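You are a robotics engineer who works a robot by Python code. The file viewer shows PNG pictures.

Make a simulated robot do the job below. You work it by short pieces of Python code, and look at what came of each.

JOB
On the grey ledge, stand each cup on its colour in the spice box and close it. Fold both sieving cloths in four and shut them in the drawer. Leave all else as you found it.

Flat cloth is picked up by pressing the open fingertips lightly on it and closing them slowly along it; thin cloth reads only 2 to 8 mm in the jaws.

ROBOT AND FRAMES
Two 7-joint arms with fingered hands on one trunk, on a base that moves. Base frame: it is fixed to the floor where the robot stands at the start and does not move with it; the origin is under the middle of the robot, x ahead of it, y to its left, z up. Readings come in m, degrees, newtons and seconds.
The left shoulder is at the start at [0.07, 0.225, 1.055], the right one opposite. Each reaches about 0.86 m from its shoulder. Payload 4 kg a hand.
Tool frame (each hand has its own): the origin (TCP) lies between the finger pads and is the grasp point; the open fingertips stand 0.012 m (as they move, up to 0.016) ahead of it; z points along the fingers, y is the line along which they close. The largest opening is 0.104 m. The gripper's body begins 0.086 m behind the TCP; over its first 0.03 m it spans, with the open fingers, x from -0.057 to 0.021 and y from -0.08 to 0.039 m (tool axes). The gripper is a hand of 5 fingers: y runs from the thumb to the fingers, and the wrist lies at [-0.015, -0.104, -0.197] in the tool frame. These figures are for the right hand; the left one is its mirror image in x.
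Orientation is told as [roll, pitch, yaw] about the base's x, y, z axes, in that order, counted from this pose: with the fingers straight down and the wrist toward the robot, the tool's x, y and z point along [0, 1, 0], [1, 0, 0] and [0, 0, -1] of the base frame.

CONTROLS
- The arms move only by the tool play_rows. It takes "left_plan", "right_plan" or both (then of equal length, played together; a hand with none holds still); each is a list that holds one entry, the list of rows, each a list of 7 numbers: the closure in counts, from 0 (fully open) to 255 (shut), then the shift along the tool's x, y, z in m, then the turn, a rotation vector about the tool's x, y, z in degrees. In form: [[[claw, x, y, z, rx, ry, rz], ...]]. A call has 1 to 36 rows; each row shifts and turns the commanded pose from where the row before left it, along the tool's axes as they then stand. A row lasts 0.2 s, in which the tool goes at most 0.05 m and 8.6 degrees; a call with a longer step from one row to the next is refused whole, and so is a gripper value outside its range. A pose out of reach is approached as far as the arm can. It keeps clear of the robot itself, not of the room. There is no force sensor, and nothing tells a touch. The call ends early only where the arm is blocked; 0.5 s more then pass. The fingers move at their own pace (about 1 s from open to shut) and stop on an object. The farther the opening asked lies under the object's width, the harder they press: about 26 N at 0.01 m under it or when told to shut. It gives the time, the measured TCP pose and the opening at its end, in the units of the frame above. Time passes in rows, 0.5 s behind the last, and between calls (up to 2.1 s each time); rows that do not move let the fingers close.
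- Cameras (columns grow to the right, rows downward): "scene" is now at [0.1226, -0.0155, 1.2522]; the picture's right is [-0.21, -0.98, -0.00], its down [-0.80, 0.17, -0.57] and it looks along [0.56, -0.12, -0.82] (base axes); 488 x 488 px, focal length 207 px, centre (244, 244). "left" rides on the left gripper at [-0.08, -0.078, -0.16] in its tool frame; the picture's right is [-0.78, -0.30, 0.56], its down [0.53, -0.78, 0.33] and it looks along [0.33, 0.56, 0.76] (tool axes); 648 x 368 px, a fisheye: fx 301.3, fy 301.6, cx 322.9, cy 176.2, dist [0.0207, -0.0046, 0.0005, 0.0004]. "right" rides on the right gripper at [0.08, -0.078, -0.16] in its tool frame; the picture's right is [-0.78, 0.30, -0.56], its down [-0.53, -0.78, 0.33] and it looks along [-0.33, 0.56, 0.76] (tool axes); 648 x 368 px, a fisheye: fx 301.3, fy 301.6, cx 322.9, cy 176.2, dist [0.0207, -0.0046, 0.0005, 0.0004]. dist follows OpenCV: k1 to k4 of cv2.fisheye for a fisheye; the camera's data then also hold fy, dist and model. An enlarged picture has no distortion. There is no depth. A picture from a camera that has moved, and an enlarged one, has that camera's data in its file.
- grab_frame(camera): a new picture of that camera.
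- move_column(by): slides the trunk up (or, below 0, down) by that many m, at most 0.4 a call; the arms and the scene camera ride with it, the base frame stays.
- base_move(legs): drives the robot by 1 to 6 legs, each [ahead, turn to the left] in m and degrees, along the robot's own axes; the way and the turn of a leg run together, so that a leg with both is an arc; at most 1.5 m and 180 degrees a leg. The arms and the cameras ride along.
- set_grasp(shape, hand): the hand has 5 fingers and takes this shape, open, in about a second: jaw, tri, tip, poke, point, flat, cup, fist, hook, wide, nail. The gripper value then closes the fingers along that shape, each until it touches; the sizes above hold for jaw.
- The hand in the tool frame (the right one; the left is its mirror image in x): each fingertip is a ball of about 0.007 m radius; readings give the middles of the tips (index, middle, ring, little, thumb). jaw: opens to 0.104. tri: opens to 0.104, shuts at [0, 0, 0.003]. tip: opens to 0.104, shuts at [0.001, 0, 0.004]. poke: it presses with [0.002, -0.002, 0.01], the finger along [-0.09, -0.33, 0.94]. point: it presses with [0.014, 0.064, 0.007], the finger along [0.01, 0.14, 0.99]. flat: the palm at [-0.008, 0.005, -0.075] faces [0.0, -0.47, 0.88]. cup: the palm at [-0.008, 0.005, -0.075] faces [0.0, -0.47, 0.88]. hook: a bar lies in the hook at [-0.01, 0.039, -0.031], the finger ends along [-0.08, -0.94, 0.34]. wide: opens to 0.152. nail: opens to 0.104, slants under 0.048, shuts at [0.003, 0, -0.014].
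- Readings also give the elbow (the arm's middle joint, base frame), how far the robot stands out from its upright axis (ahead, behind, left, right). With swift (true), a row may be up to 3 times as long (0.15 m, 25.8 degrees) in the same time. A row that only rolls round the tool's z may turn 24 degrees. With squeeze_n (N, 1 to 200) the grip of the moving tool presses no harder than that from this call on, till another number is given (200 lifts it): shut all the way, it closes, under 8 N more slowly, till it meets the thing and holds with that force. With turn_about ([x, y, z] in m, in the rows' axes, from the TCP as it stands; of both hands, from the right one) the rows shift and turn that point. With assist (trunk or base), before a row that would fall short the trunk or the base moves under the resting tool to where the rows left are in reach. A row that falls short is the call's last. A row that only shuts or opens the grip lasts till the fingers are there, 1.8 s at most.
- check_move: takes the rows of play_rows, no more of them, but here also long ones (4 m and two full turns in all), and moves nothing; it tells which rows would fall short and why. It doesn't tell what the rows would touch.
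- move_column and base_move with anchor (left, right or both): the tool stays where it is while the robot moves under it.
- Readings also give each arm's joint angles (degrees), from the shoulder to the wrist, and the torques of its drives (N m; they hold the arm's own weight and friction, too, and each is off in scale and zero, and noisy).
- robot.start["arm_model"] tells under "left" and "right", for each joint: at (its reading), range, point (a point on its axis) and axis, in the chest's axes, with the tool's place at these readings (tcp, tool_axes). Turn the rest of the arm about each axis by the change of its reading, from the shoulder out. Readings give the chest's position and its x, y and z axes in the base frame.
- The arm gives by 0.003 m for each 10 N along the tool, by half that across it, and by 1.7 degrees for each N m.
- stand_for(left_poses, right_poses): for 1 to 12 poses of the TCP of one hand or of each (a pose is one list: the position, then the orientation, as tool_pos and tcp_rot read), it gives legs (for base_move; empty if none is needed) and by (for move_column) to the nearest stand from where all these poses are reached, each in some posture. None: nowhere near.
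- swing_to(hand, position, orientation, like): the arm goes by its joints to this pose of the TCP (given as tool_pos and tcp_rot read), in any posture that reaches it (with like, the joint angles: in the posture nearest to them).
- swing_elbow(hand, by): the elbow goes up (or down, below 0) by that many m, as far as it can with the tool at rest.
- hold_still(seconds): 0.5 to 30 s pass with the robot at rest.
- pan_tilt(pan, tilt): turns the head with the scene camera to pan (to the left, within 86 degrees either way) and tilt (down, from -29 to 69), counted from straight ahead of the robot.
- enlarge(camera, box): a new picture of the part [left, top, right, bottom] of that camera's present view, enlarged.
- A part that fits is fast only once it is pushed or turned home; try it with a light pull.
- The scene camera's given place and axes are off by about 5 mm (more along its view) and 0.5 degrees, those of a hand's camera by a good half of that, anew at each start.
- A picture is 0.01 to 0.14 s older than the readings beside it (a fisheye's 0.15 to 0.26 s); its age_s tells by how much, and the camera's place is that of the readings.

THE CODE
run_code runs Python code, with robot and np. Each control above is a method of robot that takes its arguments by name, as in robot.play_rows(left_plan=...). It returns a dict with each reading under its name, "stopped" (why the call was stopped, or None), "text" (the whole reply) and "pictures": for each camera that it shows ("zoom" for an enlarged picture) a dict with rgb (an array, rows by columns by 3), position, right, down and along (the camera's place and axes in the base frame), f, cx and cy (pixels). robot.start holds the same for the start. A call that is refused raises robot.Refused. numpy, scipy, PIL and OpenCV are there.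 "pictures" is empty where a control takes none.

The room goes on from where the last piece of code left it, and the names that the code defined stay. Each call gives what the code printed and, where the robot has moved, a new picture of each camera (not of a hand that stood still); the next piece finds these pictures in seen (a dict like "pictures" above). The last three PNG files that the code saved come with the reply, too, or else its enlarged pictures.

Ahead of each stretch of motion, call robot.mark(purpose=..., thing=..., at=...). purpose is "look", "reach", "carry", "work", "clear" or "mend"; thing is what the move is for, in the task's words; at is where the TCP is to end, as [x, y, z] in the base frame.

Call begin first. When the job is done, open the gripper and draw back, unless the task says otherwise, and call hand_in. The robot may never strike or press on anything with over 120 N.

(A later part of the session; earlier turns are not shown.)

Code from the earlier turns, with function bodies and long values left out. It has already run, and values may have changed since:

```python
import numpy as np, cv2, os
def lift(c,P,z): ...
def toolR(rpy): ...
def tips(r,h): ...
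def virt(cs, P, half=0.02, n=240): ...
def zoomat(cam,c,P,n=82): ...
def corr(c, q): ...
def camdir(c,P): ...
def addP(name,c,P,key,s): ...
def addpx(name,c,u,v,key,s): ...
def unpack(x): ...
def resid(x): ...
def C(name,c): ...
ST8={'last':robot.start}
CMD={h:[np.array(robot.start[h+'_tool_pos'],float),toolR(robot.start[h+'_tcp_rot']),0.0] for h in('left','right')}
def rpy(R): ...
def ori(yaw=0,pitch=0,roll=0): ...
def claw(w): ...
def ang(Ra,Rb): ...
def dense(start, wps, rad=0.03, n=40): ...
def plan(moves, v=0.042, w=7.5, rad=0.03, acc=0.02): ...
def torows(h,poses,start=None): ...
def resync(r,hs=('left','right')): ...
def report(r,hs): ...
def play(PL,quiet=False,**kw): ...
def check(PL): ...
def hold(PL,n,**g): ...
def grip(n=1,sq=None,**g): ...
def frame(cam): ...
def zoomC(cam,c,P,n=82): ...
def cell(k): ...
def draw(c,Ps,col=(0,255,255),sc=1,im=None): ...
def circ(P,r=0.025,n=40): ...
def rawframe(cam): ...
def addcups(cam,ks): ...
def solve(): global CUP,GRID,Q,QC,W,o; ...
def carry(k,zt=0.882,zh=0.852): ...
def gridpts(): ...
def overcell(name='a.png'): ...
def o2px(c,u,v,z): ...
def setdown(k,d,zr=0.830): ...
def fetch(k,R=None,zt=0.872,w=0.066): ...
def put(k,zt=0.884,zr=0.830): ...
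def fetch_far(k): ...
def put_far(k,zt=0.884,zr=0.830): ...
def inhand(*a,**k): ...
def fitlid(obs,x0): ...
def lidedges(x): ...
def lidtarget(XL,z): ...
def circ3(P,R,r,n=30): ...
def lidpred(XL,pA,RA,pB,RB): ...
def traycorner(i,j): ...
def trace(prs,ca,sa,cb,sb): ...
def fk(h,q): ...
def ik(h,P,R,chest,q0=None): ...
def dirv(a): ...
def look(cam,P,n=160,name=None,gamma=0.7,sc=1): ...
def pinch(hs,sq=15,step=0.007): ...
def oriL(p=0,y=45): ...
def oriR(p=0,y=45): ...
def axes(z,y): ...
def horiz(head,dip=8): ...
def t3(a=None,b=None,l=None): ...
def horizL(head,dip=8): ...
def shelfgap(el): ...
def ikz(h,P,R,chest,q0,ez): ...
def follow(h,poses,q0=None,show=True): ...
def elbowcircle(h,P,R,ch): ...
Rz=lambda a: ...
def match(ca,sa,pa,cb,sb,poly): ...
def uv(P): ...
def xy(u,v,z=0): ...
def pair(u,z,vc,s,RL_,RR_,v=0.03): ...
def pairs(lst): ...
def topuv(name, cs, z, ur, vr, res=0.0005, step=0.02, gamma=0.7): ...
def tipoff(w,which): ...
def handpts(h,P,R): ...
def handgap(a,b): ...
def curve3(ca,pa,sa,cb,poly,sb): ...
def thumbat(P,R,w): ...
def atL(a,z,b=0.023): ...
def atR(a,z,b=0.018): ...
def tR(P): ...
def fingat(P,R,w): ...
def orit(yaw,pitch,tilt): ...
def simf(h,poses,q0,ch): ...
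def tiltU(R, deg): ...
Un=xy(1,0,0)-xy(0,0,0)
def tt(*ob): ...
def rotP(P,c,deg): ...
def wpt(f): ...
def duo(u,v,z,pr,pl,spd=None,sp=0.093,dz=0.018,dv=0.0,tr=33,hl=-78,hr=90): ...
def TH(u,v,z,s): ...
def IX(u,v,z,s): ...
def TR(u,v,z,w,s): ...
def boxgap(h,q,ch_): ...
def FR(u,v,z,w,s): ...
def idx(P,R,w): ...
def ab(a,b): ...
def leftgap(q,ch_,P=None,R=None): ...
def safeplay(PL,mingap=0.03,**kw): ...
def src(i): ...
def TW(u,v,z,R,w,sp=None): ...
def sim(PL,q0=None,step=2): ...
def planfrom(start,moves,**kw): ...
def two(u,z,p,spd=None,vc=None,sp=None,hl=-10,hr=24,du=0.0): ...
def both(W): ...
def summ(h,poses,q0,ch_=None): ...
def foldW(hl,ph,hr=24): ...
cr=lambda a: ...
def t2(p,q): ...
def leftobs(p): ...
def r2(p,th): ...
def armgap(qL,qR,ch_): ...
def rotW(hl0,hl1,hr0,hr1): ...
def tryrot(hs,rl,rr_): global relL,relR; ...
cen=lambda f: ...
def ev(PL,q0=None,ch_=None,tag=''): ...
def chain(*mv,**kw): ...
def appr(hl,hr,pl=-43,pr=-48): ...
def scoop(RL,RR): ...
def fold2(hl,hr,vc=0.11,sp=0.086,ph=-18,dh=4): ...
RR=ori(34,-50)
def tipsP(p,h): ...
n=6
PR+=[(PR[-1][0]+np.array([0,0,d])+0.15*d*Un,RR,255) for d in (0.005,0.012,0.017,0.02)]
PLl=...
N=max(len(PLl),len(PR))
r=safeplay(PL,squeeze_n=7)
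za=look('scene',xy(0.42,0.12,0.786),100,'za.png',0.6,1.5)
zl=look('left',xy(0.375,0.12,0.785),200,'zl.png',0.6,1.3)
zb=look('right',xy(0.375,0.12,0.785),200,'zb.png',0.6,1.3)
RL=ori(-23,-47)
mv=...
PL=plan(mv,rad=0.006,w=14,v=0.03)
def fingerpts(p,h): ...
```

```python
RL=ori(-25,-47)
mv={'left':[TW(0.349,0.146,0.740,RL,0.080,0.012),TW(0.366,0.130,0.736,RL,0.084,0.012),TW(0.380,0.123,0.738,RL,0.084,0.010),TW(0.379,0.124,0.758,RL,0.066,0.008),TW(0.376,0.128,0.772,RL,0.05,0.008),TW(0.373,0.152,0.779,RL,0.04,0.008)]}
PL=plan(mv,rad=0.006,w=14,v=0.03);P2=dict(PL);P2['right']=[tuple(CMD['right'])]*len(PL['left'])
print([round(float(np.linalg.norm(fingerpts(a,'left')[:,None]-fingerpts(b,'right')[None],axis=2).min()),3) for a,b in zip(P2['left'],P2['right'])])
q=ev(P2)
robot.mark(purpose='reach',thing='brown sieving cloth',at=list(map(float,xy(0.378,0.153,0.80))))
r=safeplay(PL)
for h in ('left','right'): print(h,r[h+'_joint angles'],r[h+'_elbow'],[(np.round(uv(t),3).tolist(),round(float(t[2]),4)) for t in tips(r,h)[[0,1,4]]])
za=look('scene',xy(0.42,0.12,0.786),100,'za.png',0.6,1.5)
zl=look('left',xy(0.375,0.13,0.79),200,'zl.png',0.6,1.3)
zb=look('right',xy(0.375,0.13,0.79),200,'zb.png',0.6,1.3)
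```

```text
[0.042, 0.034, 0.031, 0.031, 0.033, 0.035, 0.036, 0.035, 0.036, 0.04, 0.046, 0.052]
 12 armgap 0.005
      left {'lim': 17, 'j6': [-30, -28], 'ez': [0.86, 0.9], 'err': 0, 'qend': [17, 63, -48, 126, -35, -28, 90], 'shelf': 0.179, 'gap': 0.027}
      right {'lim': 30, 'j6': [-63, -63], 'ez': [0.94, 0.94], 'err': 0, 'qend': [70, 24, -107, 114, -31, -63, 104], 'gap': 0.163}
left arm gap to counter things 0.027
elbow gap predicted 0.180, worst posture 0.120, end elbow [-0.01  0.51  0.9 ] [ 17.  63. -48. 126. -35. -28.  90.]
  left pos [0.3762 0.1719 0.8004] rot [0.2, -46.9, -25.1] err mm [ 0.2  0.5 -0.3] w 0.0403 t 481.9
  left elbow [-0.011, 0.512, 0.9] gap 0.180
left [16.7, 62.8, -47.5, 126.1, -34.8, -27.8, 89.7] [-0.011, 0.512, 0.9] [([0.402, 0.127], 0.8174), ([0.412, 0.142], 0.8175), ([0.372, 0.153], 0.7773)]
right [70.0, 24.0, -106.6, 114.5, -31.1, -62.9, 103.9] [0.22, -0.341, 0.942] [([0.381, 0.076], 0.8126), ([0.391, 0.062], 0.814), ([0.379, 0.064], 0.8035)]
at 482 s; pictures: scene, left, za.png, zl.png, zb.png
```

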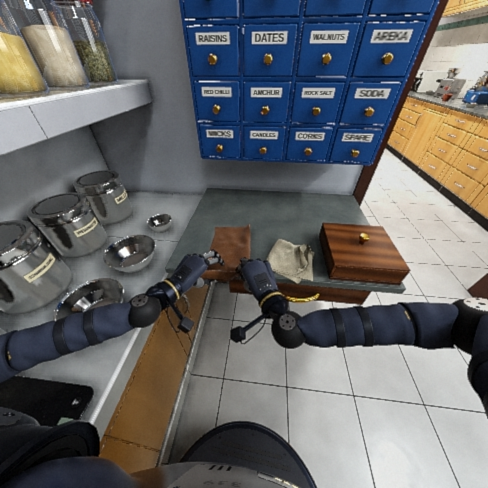

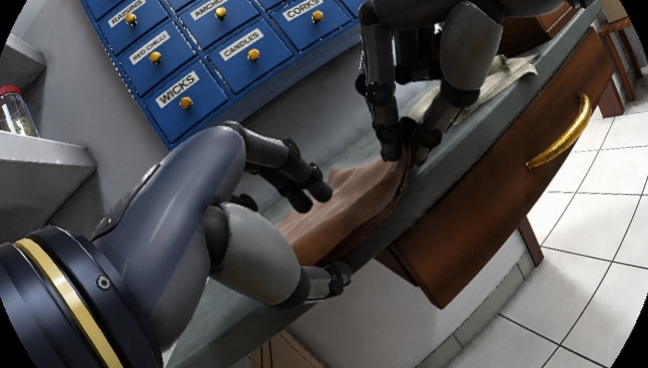

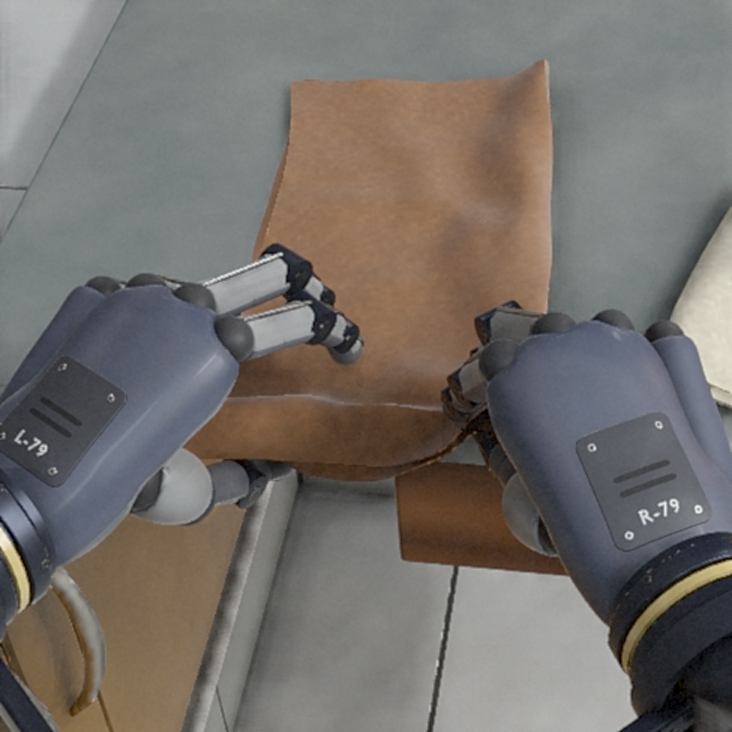

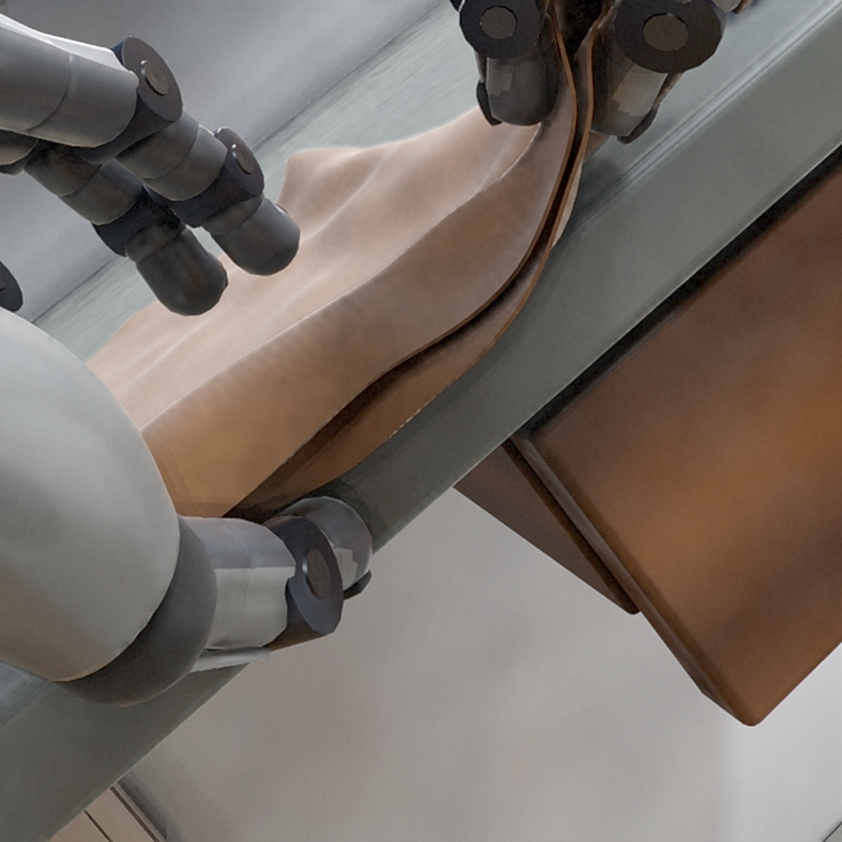

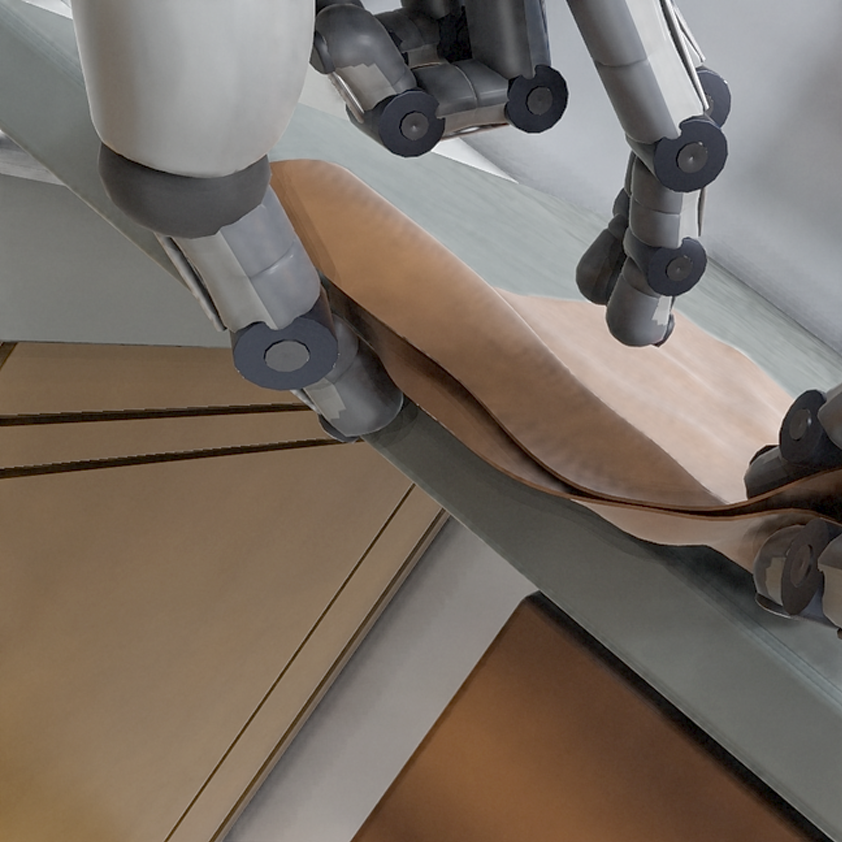

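```python
print('bottom edge');curve3(za,[(290,470),(320,476),(360,481),(400,475)],1.5,zb,[(340,320),(385,365),(405,395),(450,432),(500,470),(570,496),(660,510)],1.3)
print('top edge');curve3(za,[(215,459),(250,459),(290,462),(340,464),(380,466)],1.5,zb,[(285,215),(325,275),(390,330),(460,385),(510,440),(570,485),(640,503)],1.3)
print('ridge');curve3(za,[(240,397),(300,394),(360,403)],1.5,zb,[(275,160),(335,166),(420,225),(500,292),(570,375),(650,440),(725,502)],1.3)
z2=look('scene',xy(0.37,0.16,0.79),45,'za.png',0.5,1.6)
z3=look('right',xy(0.37,0.16,0.79),70,'zb.png',0.5,1.2)
```

```text
bottom edge
(290, 470) [0.3596 0.1412] 0.7898 0.0
(320, 476) [0.3581 0.1287] 0.7897 0.0
(360, 481) [0.3559 0.1119] 0.7918 0.0
(400, 475) [0.3554 0.0955] 0.7987 0.0
top edge
(215, 459) [0.3524 0.1685] 0.8017 0.0
(250, 459) [0.3575 0.1561] 0.7973 0.0
(290, 462) [0.3578 0.1401] 0.7972 0.0
(340, 464) [0.361  0.1207] 0.7948 0.0
(380, 466) [0.362  0.1048] 0.7946 0.0
ridge
(240, 397) [0.3779 0.1638] 0.8101 0.0
(300, 394) [0.3854 0.1412] 0.8064 0.0
(360, 403) [0.3863 0.117 ] 0.8029 0.0
at 482 s; pictures: za.png, zb.png
```

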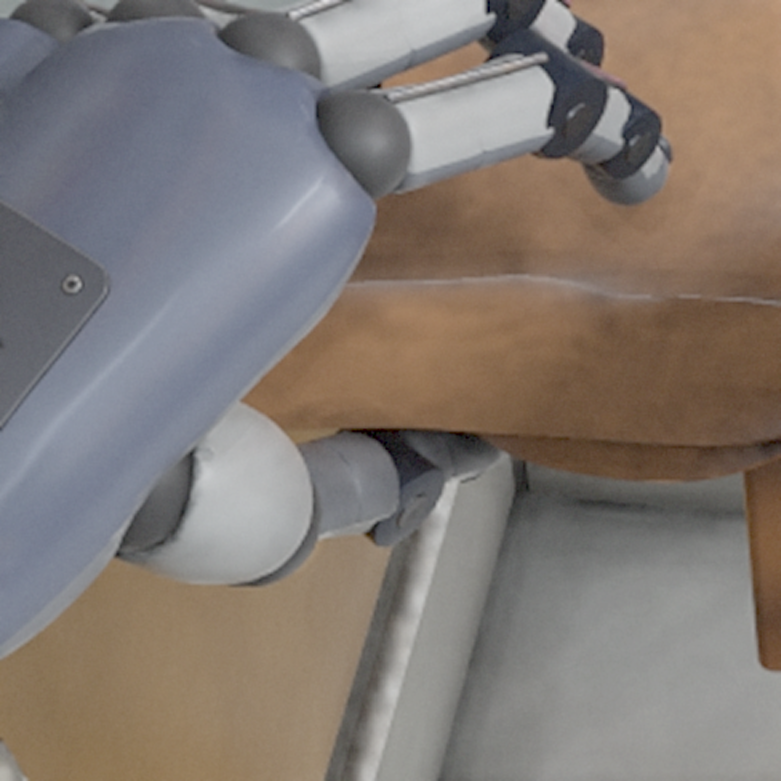

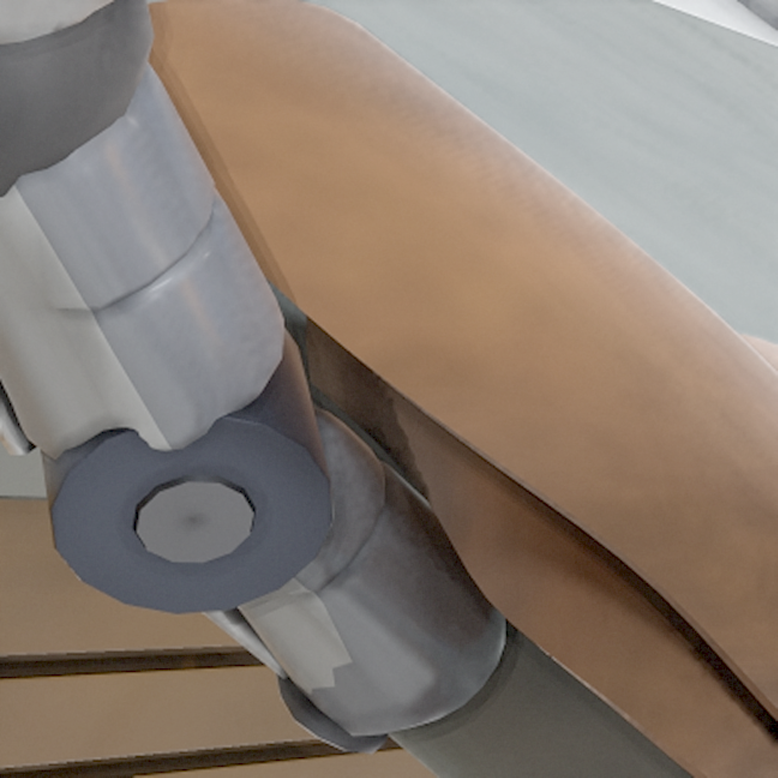

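```python
n=7
PL={'left':[TW(0.373+0.004*min(1,2*k/n),0.152-0.002*k/n,0.779+0.021*k/n,RL,0.04*(1-k/n))[:3] for k in range(1,n+1)]};PL['left']+=[PL['left'][-1]]*2
r=play(PL,squeeze_n=7)
for h in ('left','right'): print(h,r[h+'_fingertips'],[(np.round(uv(t),3).tolist(),round(float(t[2]),4)) for t in tips(r,h)[[0,1,4]]])
za=look('scene',xy(0.42,0.12,0.786),100,'za.png',0.6,1.5)
zl=look('left',xy(0.375,0.13,0.805),170,'zl.png',0.6,1.3)
zb=look('right',xy(0.375,0.14,0.805),130,'zb.png',0.6,1.3)
```

```text
left pos [0.3684 0.1762 0.8064] rot [0.2, -46.9, -25.1] err mm [ 0.6  0.8 -0.6] w 0.0 t 484.2
left [[-0.0108, 0.0018, 0.004], [0.0081, 0.0048, 0.005], [0.0255, -0.0072, -0.0555], [0.0365, -0.0093, -0.0615], [-0.0001, -0.0097, 0.0047]] [([0.378, 0.138], 0.805), ([0.39, 0.153], 0.8065), ([0.377, 0.151], 0.7961)]
right [[0.0087, 0.0032, 0.0042], [-0.0078, 0.0055, 0.0047], [-0.0253, -0.0043, -0.0665], [-0.0365, -0.0049, -0.07], [0.0, -0.0087, 0.0041]] [([0.381, 0.076], 0.8127), ([0.391, 0.062], 0.8141), ([0.379, 0.064], 0.8036)]
at 484 s; pictures: scene, left, za.png, zl.png, zb.png
```

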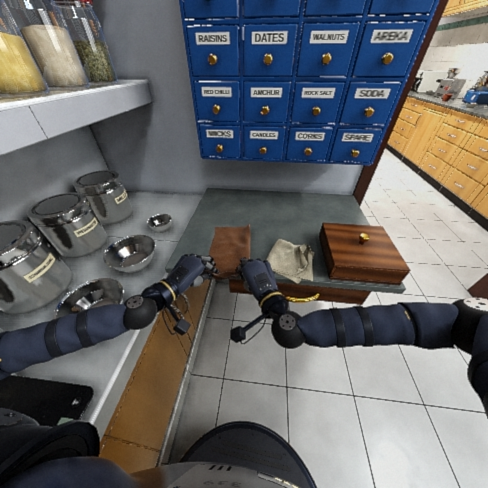

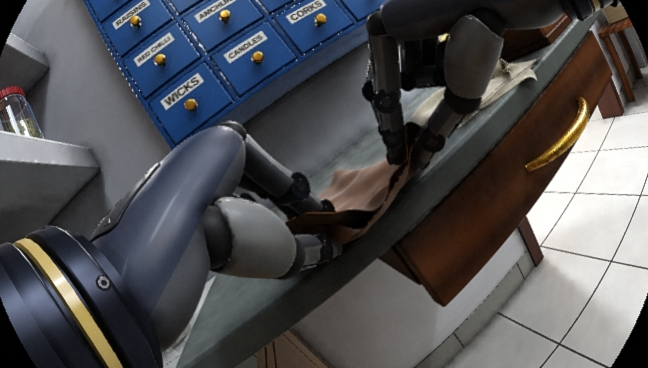

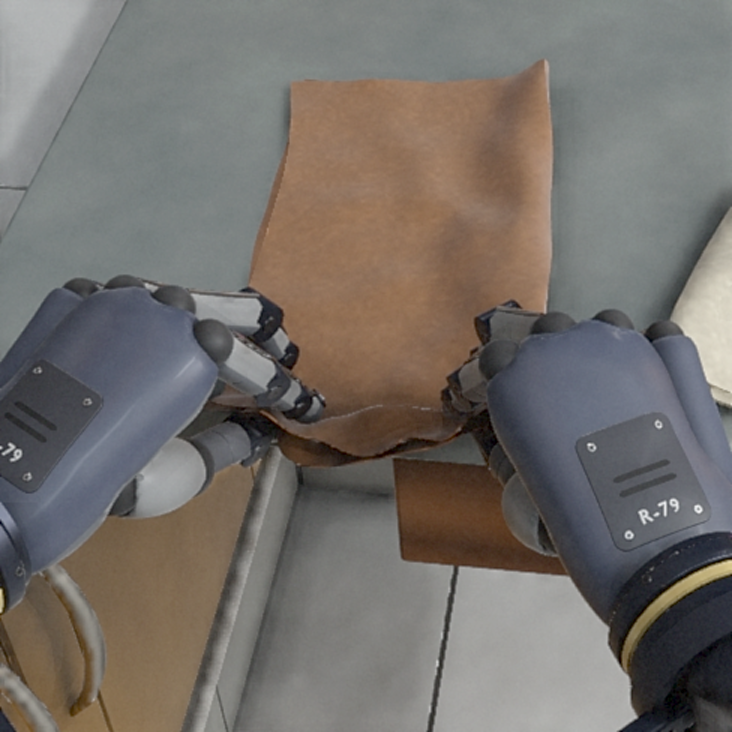

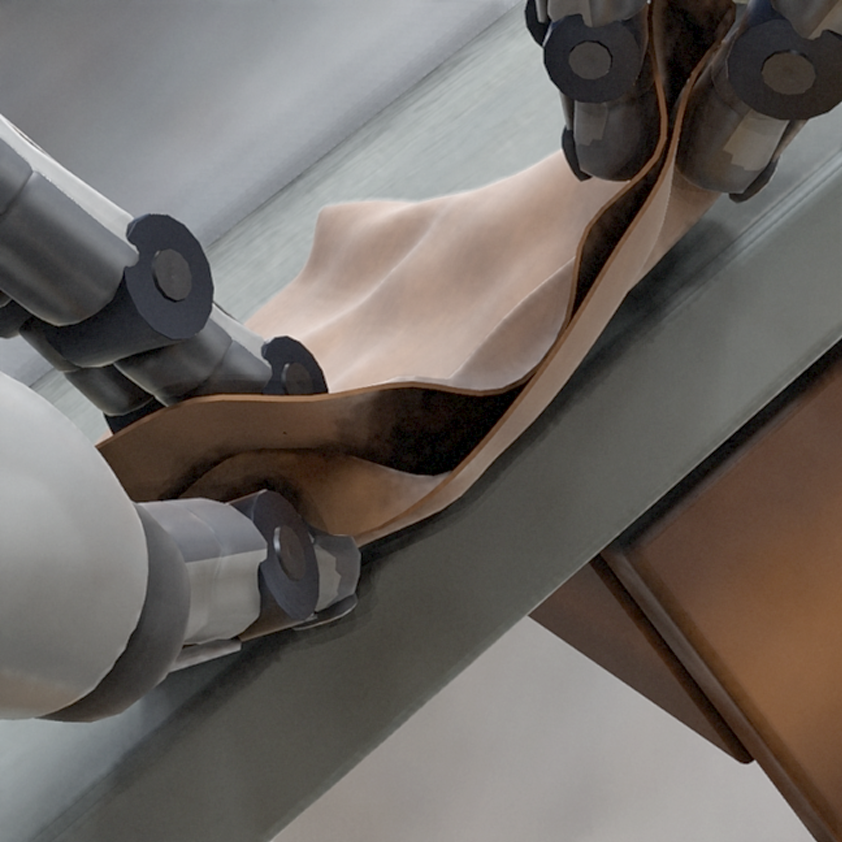

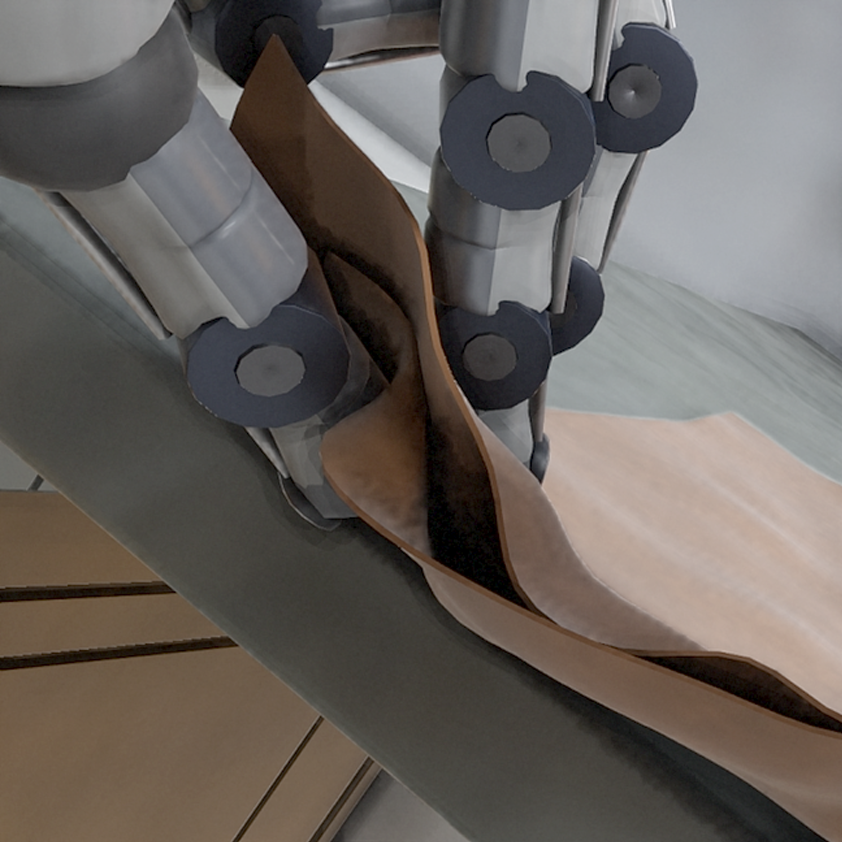

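```python
r=ST8['last'];print(uv(CMD['left'][0]),CMD['left'][0][2],uv(CMD['right'][0]),CMD['right'][0][2])
def f2(u,z,p,hl,hr,spd=None,vc=0.108,sp=0.088,dz=-0.004,du=0.0):
    return (xy(u+du,vc+sp/2,z+dz),ori(hl,p),255,spd),(xy(u-du,vc-sp/2,z),ori(hr,p),255,spd)
for hl,hr,ph in ((-29,39,-22),(-26,41,-22),(-24,43,-24),(-27,38,-28)):
    W=[f2(0.386,0.87,-40,-25,35,0.025,sp=0.086),f2(0.372,0.98,ph-3,hl,hr,0.03),f2(0.350,1.056,ph,hl,hr,0.025),f2(0.350,0.995,ph,hl,hr,0.025),f2(0.43,0.93,ph,hl,hr,0.022),f2(0.60,0.895,-27,hl,hr,0.022),f2(0.56,0.902,-30,hl,hr),f2(0.50,0.886,-33,hl+1,hr-2),f2(0.46,0.847,-37,-25,36),f2(0.44,0.818,-39,-24,34)]
    PL=plan(both(W),rad=0.03,v=0.03,acc=0.008);ev(PL,tag=str((hl,hr,ph)))
```

```text
[0.3794 0.1487] 0.8070290713195092 [0.381  0.0652] 0.8151621164089552
(-29, 39, -22) 31 armgap 0.014
      left {'lim': 8, 'j6': [-66, -30], 'ez': [0.88, 1.04], 'err': 0, 'qend': [22, 56, -38, 120, 10, -30, 48], 'shelf': 0.042, 'gap': 0.037}
      right {'lim': 23, 'j6': [-62, -21], 'ez': [0.93, 1.18], 'err': 0, 'qend': [66, 23, -90, 105, -7, -49, 82], 'gap': 0.128}
(-26, 41, -22) 31 armgap 0.015
      left {'lim': 7, 'j6': [-69, -29], 'ez': [0.89, 1.04], 'err': 0, 'qend': [24, 57, -41, 120, 9, -29, 51], 'shelf': 0.044, 'gap': 0.037}
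      right {'lim': 24, 'j6': [-62, -18], 'ez': [0.92, 1.19], 'err': 0, 'qend': [65, 23, -88, 105, -7, -49, 80], 'gap': 0.127}
(-24, 43, -24) 31 armgap 0.016
      left {'lim': 7, 'j6': [-69, -29], 'ez': [0.89, 1.03], 'err': 0, 'qend': [26, 58, -43, 120, 7, -29, 54], 'shelf': 0.047, 'gap': 0.037}
      right {'lim': 23, 'j6': [-62, -12], 'ez': [0.92, 1.19], 'err': 0, 'qend': [65, 23, -88, 105, -7, -49, 79], 'gap': 0.127}
(-27, 38, -28) 31 armgap 0.019
      left {'lim': 6, 'j6': [-61, -29], 'ez': [0.89, 1.03], 'err': 0, 'qend': [25, 57, -41, 120, 8, -29, 52], 'shelf': 0.047, 'gap': 0.037}
      right {'lim': 22, 'j6': [-62, -21], 'ez': [0.95, 1.17], 'err': 0, 'qend': [70, 23, -94, 105, -8, -50, 86], 'gap': 0.129}
at 484 s; pictures: none, as the robot has not moved
```

```python
hl,hr,ph=-27,38,-26
W=[f2(0.386,0.87,-41,-25,35,0.025,sp=0.086),f2(0.372,0.98,ph-3,hl,hr,0.03),f2(0.348,1.054,ph,hl,hr,0.02)]
PL=plan(both(W),rad=0.04,v=0.03,acc=0.008)
robot.mark(purpose='work',thing='brown sieving cloth',at=list(map(float,xy(0.44,0.064,0.818))))
r=safeplay(PL,mingap=0.04)
for h in ('left','right'): print(h,r[h+'_joint angles'],r[h+'_elbow'],r[h+'_fingertips'])
za=look('scene',xy(0.37,0.11,0.93),170,'za.png',0.6,2)
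```

```text
left arm gap to counter things 0.037
right arm gap to box/ledge 0.164
elbow gap predicted 0.039, worst posture -0.035, end elbow [0.07 0.52 1.04] [ 80.  68. -48. 134.  70. -67.  42.]
Traceback (most recent call last):
  File "code237", line 5, in <module>
    r=safeplay(PL,mingap=0.04)
  File "code183", line 18, in safeplay
    return _safe1(PL,mingap,**kw)
  File "code169", line 8, in safeplay
    return _safe0(PL,mingap,**kw)
  File "code66", line 7, in safeplay
    assert g>mingap
           ^^^^^^^^
AssertionError
at 484 s; pictures: none, as the robot has not moved
```

```python
best=None
for hl_,ph_,vc_ in ((-27,-30,0.108),(-27,-30,0.09),(-22,-30,0.09),(-22,-34,0.09),(-18,-30,0.09),(-27,-36,0.09)):
    W=[f2(0.386,0.87,-42,-25,35,0.025,sp=0.086),f2(0.372,0.98,ph_-2,hl_,38,0.03,vc=(vc_+0.108)/2),f2(0.348,1.052,ph_,hl_,38,0.02,vc=vc_)]
    PL=plan(both(W),rad=0.04,v=0.03,acc=0.008);ev(PL,tag=str((hl_,ph_,vc_)))
```

```text
(-27, -30, 0.108) 12 armgap 0.022
      left {'lim': 6, 'j6': [-61, -29], 'ez': [0.92, 1.04], 'err': 0, 'qend': [77, 70, -48, 137, 65, -61, 44], 'shelf': 0.042, 'gap': 0.037}
      right {'lim': 22, 'j6': [-62, -57], 'ez': [0.96, 1.18], 'err': 0, 'qend': [114, 26, -91, 121, 49, -58, 79], 'gap': 0.164}
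(-27, -30, 0.09) 12 armgap 0.022
      left {'lim': 6, 'j6': [-65, -29], 'ez': [0.92, 1.04], 'err': 0, 'qend': [78, 66, -49, 137, 62, -65, 47], 'shelf': 0.044, 'gap': 0.037}
      right {'lim': 21, 'j6': [-62, -56], 'ez': [0.96, 1.18], 'err': 0, 'qend': [115, 29, -92, 123, 50, -56, 78], 'gap': 0.164}
(-22, -30, 0.09) 12 armgap 0.023
      left {'lim': 4, 'j6': [-72, -29], 'ez': [0.92, 1.03], 'err': 0, 'qend': [78, 63, -48, 139, 57, -72, 52], 'shelf': 0.049, 'gap': 0.037}
      right {'lim': 21, 'j6': [-62, -56], 'ez': [0.96, 1.18], 'err': 0, 'qend': [115, 29, -92, 123, 50, -56, 78], 'gap': 0.164}
(-22, -34, 0.09) 12 armgap 0.026
      left {'lim': 3, 'j6': [-68, -29], 'ez': [0.92, 1.03], 'err': 0, 'qend': [75, 65, -47, 141, 52, -68, 55], 'shelf': 0.054, 'gap': 0.037}
      right {'lim': 19, 'j6': [-62, -57], 'ez': [0.96, 1.17], 'err': 0, 'qend': [113, 30, -92, 125, 42, -57, 82], 'gap': 0.164}
(-18, -30, 0.09) 12 armgap 0.015
      left {'lim': 3, 'j6': [-79, -29], 'ez': [0.92, 1.03], 'err': 0, 'qend': [77, 60, -47, 140, 54, -79, 56], 'shelf': 0.053, 'gap': 0.037}
      right {'lim': 21, 'j6': [-62, -56], 'ez': [0.96, 1.18], 'err': 0, 'qend': [115, 29, -92, 123, 50, -56, 78], 'gap': 0.164}
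(-27, -36, 0.09) 12 armgap 0.027
      left {'lim': 4, 'j6': [-58, -29], 'ez': [0.92, 1.03], 'err': 0, 'qend': [74, 70, -48, 140, 55, -58, 51], 'shelf': 0.05, 'gap': 0.037}
      right {'lim': 18, 'j6': [-62, -57], 'ez': [0.96, 1.16], 'err': 0, 'qend': [112, 30, -92, 126, 39, -57, 83], 'gap': 0.164}
at 484 s; pictures: none, as the robot has not moved
```

```python
hl,hr,ph=-24,38,-29
W=[f2(0.386,0.87,-42,-25,35,0.025,sp=0.086),f2(0.372,0.98,ph-2,hl,hr,0.03,vc=0.104),f2(0.348,1.052,ph,hl,hr,0.02,vc=0.102)]
PL=plan(both(W),rad=0.04,v=0.03,acc=0.008)
r=safeplay(PL,mingap=0.04)
for h in ('left','right'): print(h,r[h+'_joint angles'],r[h+'_elbow'],r[h+'_fingertips'])
za=look('scene',xy(0.37,0.11,0.93),170,'za.png',0.6,2)
```

```text
left arm gap to counter things 0.037
right arm gap to box/ledge 0.164
elbow gap predicted 0.045, worst posture -0.034, end elbow [0.07 0.52 1.04] [ 77.  67. -47. 137.  62. -68.  48.]
  left pos [0.3366 0.1714 1.0472] rot [-0.3, -28.9, -24.1] err mm [-0.1  0.9 -0.8] w 0.0 t 487.2
  right pos [0.3433 0.0832 1.0503] rot [-0.1, -29.1, 38.0] err mm [ 0.3  0.5 -1.7] w 0.0 t 487.2
  left elbow [0.069, 0.525, 1.04] gap 0.040
left [79.0, 67.6, -49.4, 137.3, 62.8, -66.4, 48.3] [0.069, 0.525, 1.04] [[-0.0101, 0.003, 0.0032], [0.0081, 0.0048, 0.005], [0.0257, -0.0037, -0.0655], [0.0364, -0.0058, -0.0703], [-0.0003, -0.0087, 0.0034]]
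right [114.6, 26.6, -91.3, 121.3, 50.4, -58.0, 77.7] [0.208, -0.354, 1.18] [[0.0098, 0.0038, 0.0044], [-0.0078, 0.0055, 0.0047], [-0.0253, -0.0043, -0.0665], [-0.0365, -0.0049, -0.07], [0.0, -0.0087, 0.0041]]
at 488 s; pictures: scene, right, left, za.png
```

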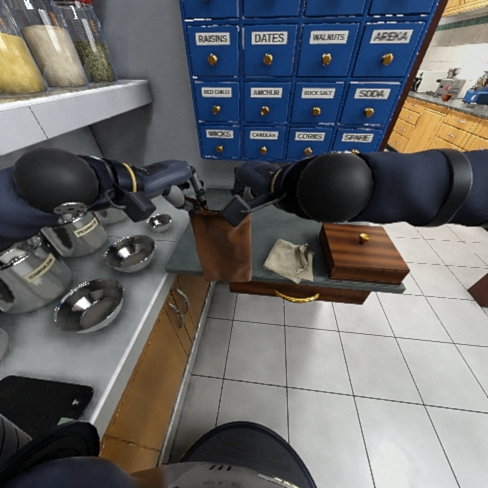

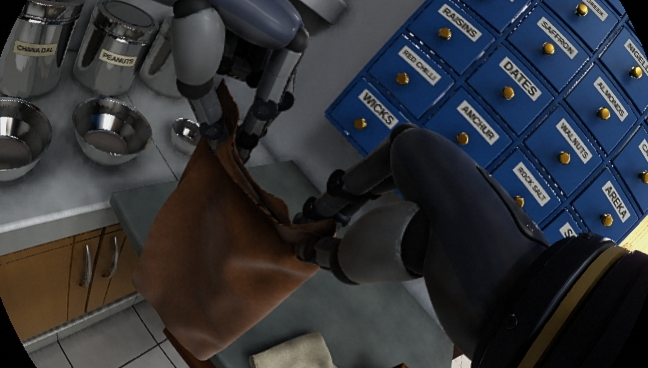

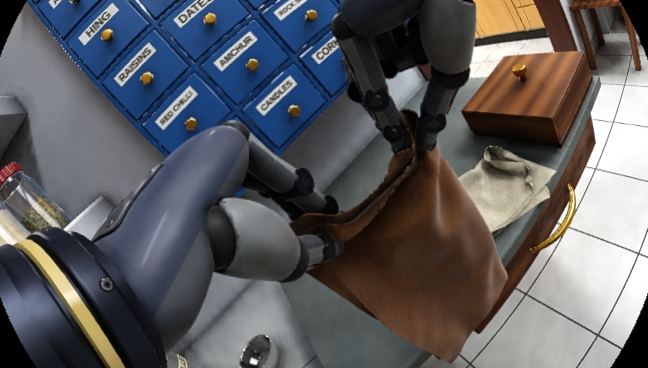

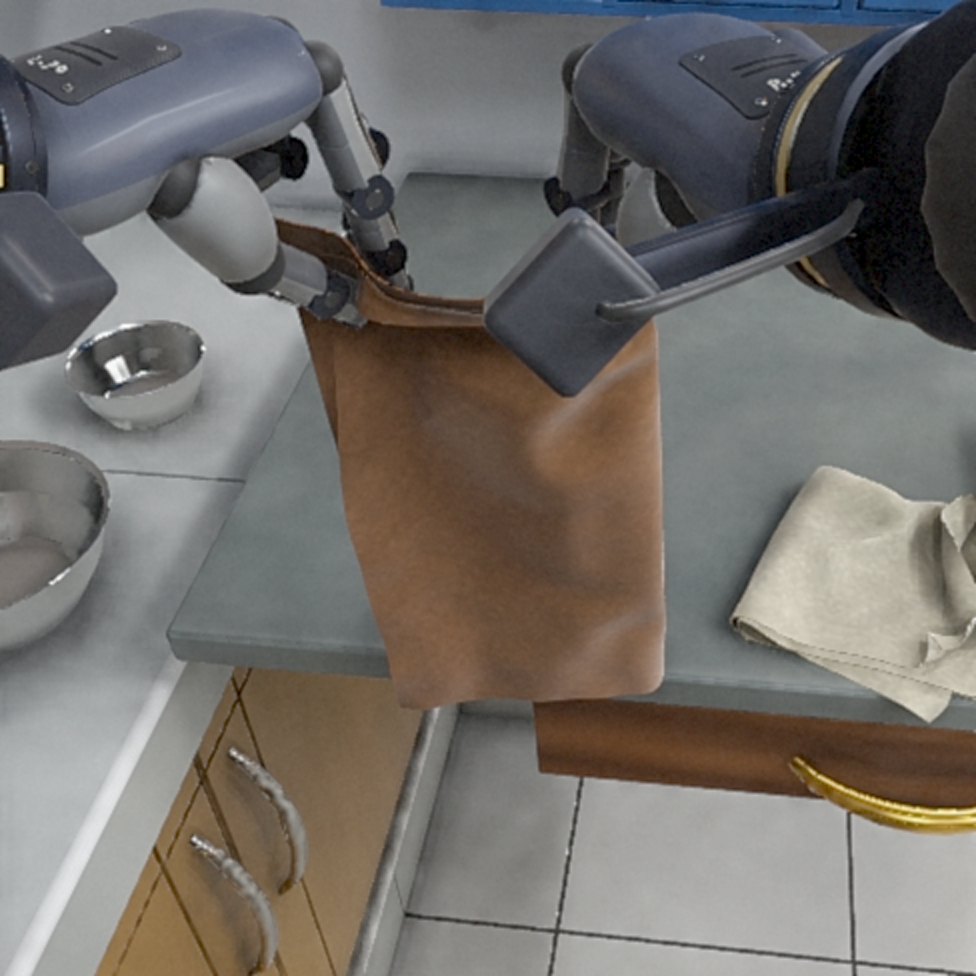

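```python
zl=look('left',xy(0.36,0.10,0.82),130,'zl.png',0.6,1.2)
zb=look('right',xy(0.36,0.10,0.82),130,'zb.png',0.6,1.2)
L_=C('left',seen['left']);R_=C('right',seen['right'])
tt((za,(403,707),2),(L_,(450,362),1),(R_,(135,285),1));tt((za,(660,688),2),(L_,(507,277),1),(R_,(203,360),1));
```

```text
[0.3473 0.1617] 0.7965 [0.0016, 0.0017, 0.002]
[0.3603 0.0386] 0.8075 [0.0061, 0.0062, 0.0003]
at 490 s; pictures: zl.png, zb.png
```

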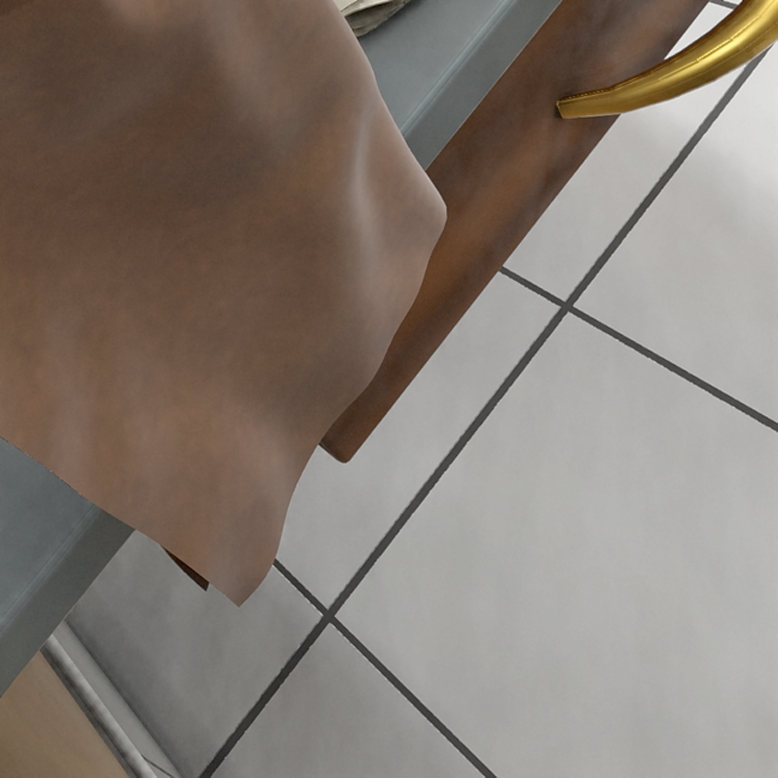

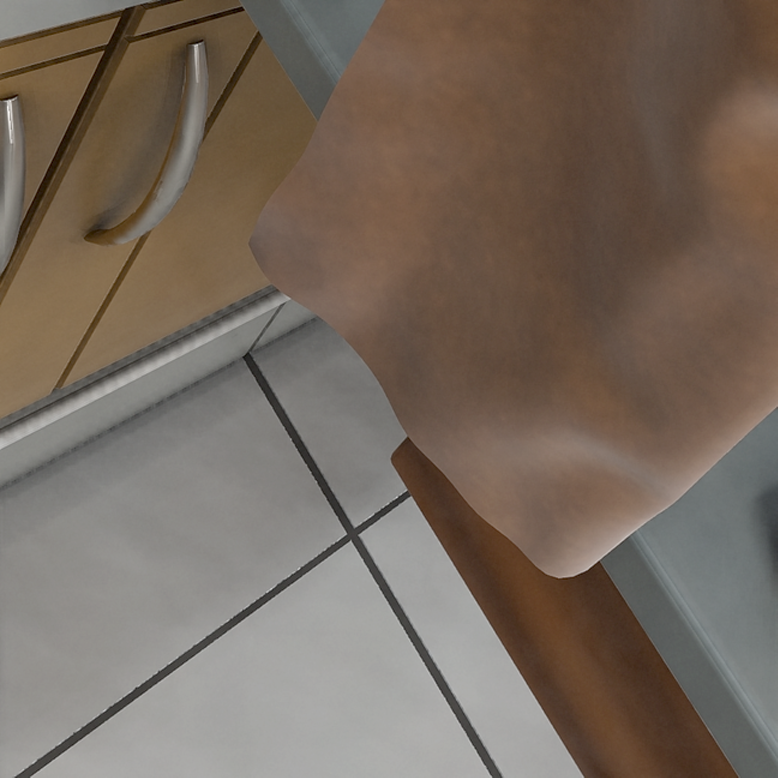

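```python
W=[f2(0.348,1.0,-28,-24,38,0.025,vc=0.104),f2(0.43,0.93,-26,-25,38,0.022,vc=0.106),f2(0.54,0.897,-26,-26,38,0.02,vc=0.106),f2(0.608,0.895,-28,-26,38,0.014,vc=0.106)]
PL=plan(both(W),rad=0.03,v=0.03,acc=0.008);ev(PL)
r=safeplay(PL,mingap=0.035)
for h in ('left','right'): print(h,r[h+'_joint angles'],r[h+'_elbow'],r[h+'_fingertips'])
za=look('scene',xy(0.48,0.11,0.81),110,'za.png',0.6,2)
topuv('b.png',[za],0.788,(0.34,0.60),(-0.04,0.26),0.0003);
```

```text
19 armgap 0.019
      left {'lim': 5, 'j6': [-66, -34], 'ez': [0.98, 1.04], 'err': 0, 'qend': [70, 44, -65, 81, 62, -34, 13], 'shelf': 0.044, 'gap': 0.067}
      right {'lim': 22, 'j6': [-58, -15], 'ez': [1.09, 1.17], 'err': 0, 'qend': [98, 6, -113, 60, 63, -15, 50], 'gap': 0.162}
left arm gap to counter things 0.067
right arm gap to box/ledge 0.162
elbow gap predicted 0.043, worst posture -0.028, end elbow [0.17 0.44 0.98] [ 70.  44. -65.  82.  62. -34.  13.]
  left pos [0.5961 0.1937 0.8902] rot [-0.1, -27.9, -26.2] err mm [ 0.4  0.6 -0.8] w 0.0 t 493.8
  right pos [0.6016 0.1056 0.8934] rot [0.0, -28.2, 38.2] err mm [-0.4  0.3 -1.6] w 0.0 t 493.8
  left elbow [0.169, 0.44, 0.975] gap 0.124
left [69.9, 43.5, -64.4, 81.1, 62.9, -34.4, 11.9] [0.169, 0.44, 0.975] [[-0.0102, 0.0019, 0.0038], [0.0081, 0.0048, 0.005], [0.0257, -0.0037, -0.0655], [0.0364, -0.0058, -0.0703], [-0.0003, -0.0087, 0.0034]]
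right [98.5, 6.0, -114.0, 60.7, 60.9, -14.7, 52.6] [0.259, -0.24, 1.094] [[0.0098, 0.0038, 0.0044], [-0.0078, 0.0055, 0.0047], [-0.0253, -0.0043, -0.0665], [-0.0365, -0.0049, -0.07], [0.0, -0.0087, 0.0041]]
at 494 s; pictures: scene, right, left, za.png, b.png
```

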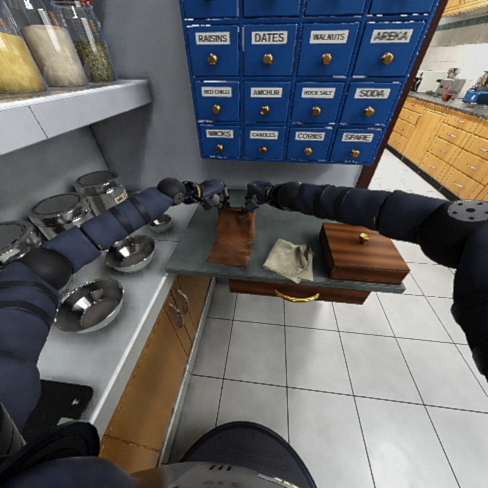

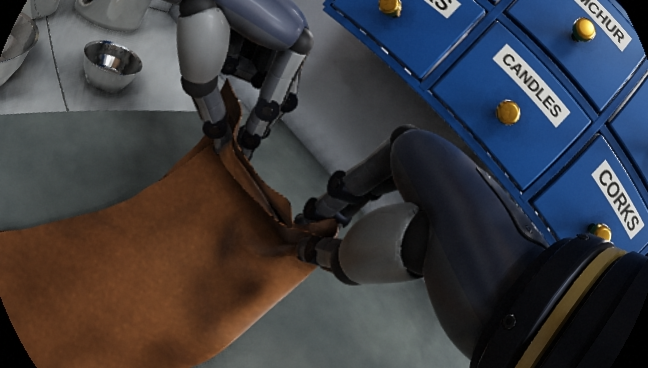

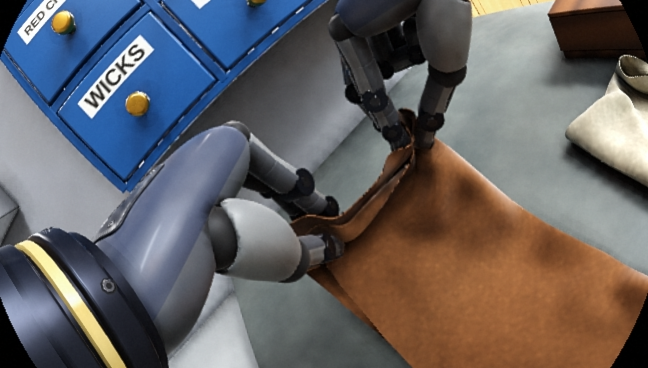

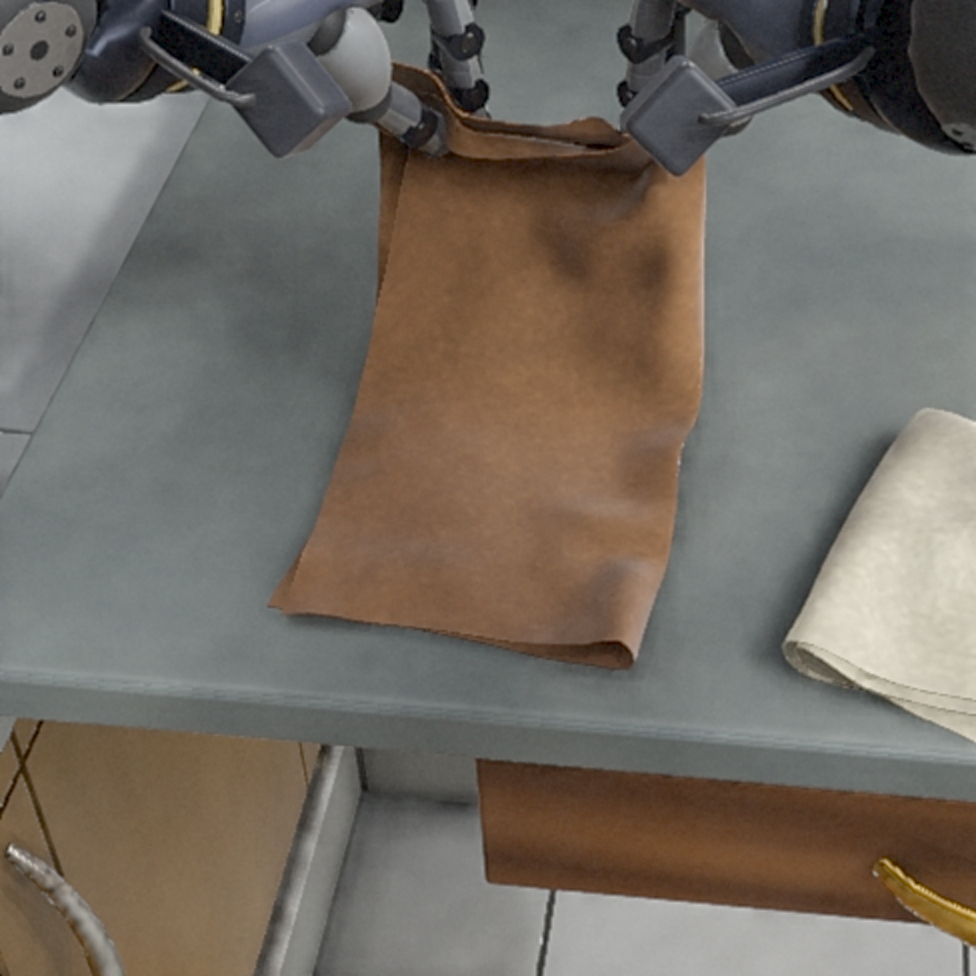

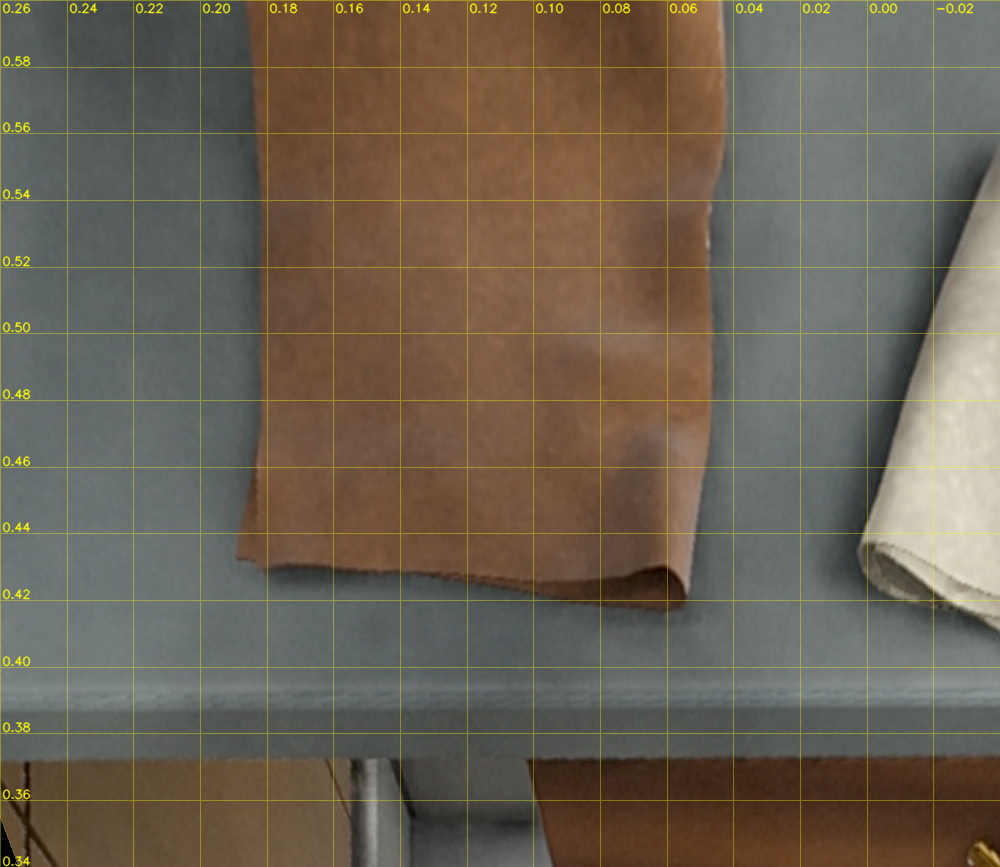

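```python
W=[f2(0.563,0.899,-31,-25,38,0.02,vc=0.108,du=0.001),f2(0.51,0.884,-34,-24,37,0.02,vc=0.111,du=0.002),f2(0.469,0.848,-38,-22,37,0.016,vc=0.113,du=0.004),f2(0.451,0.821,-41,-20,37,0.01,vc=0.1145,du=0.0045)]
PL=plan(both(W),rad=0.03,v=0.03,acc=0.008);ev(PL)
r=safeplay(PL,mingap=0.035)
for h in ('left','right'): print(h,r[h+'_joint angles'],r[h+'_elbow'])
za=look('scene',xy(0.47,0.11,0.80),90,'za.png',0.6,2)
zl=look('left',xy(0.455,0.125,0.80),220,'zl.png',0.6,1.3)
zb=look('right',xy(0.455,0.11,0.80),220,'zb.png',0.6,1.3)
```

```text
13 armgap 0.021
      left {'lim': 26, 'j6': [-35, -32], 'ez': [0.87, 0.97], 'err': 0, 'qend': [24, 55, -40, 118, 2, -32, 56], 'shelf': 0.124, 'gap': 0.04}
      right {'lim': 31, 'j6': [-44, -18], 'ez': [0.93, 1.09], 'err': 0, 'qend': [68, 23, -91, 103, -10, -44, 84], 'gap': 0.12}
left arm gap to counter things 0.040
right arm gap to box/ledge 0.120
elbow gap predicted 0.124, worst posture 0.056, end elbow [0.03 0.49 0.88] [ 24.  55. -40. 119.   2. -32.  56.]
  left pos [0.4432 0.1911 0.816 ] rot [0.2, -41.2, -20.0] err mm [ 0.2  0.4 -1. ] w 0.0 t 497.0
  right pos [0.4401 0.1023 0.8202] rot [-0.1, -40.9, 36.8] err mm [-0.2  0.1 -0.8] w 0.0 t 497.0
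  left elbow [0.027, 0.489, 0.879] gap 0.202
left [25.0, 55.3, -41.6, 118.5, -0.1, -31.5, 58.8] [0.027, 0.489, 0.879]
right [68.3, 23.3, -91.9, 103.7, -10.1, -45.1, 85.3] [0.22, -0.336, 0.937]
at 497 s; pictures: scene, right, left, za.png, zl.png, zb.png
```

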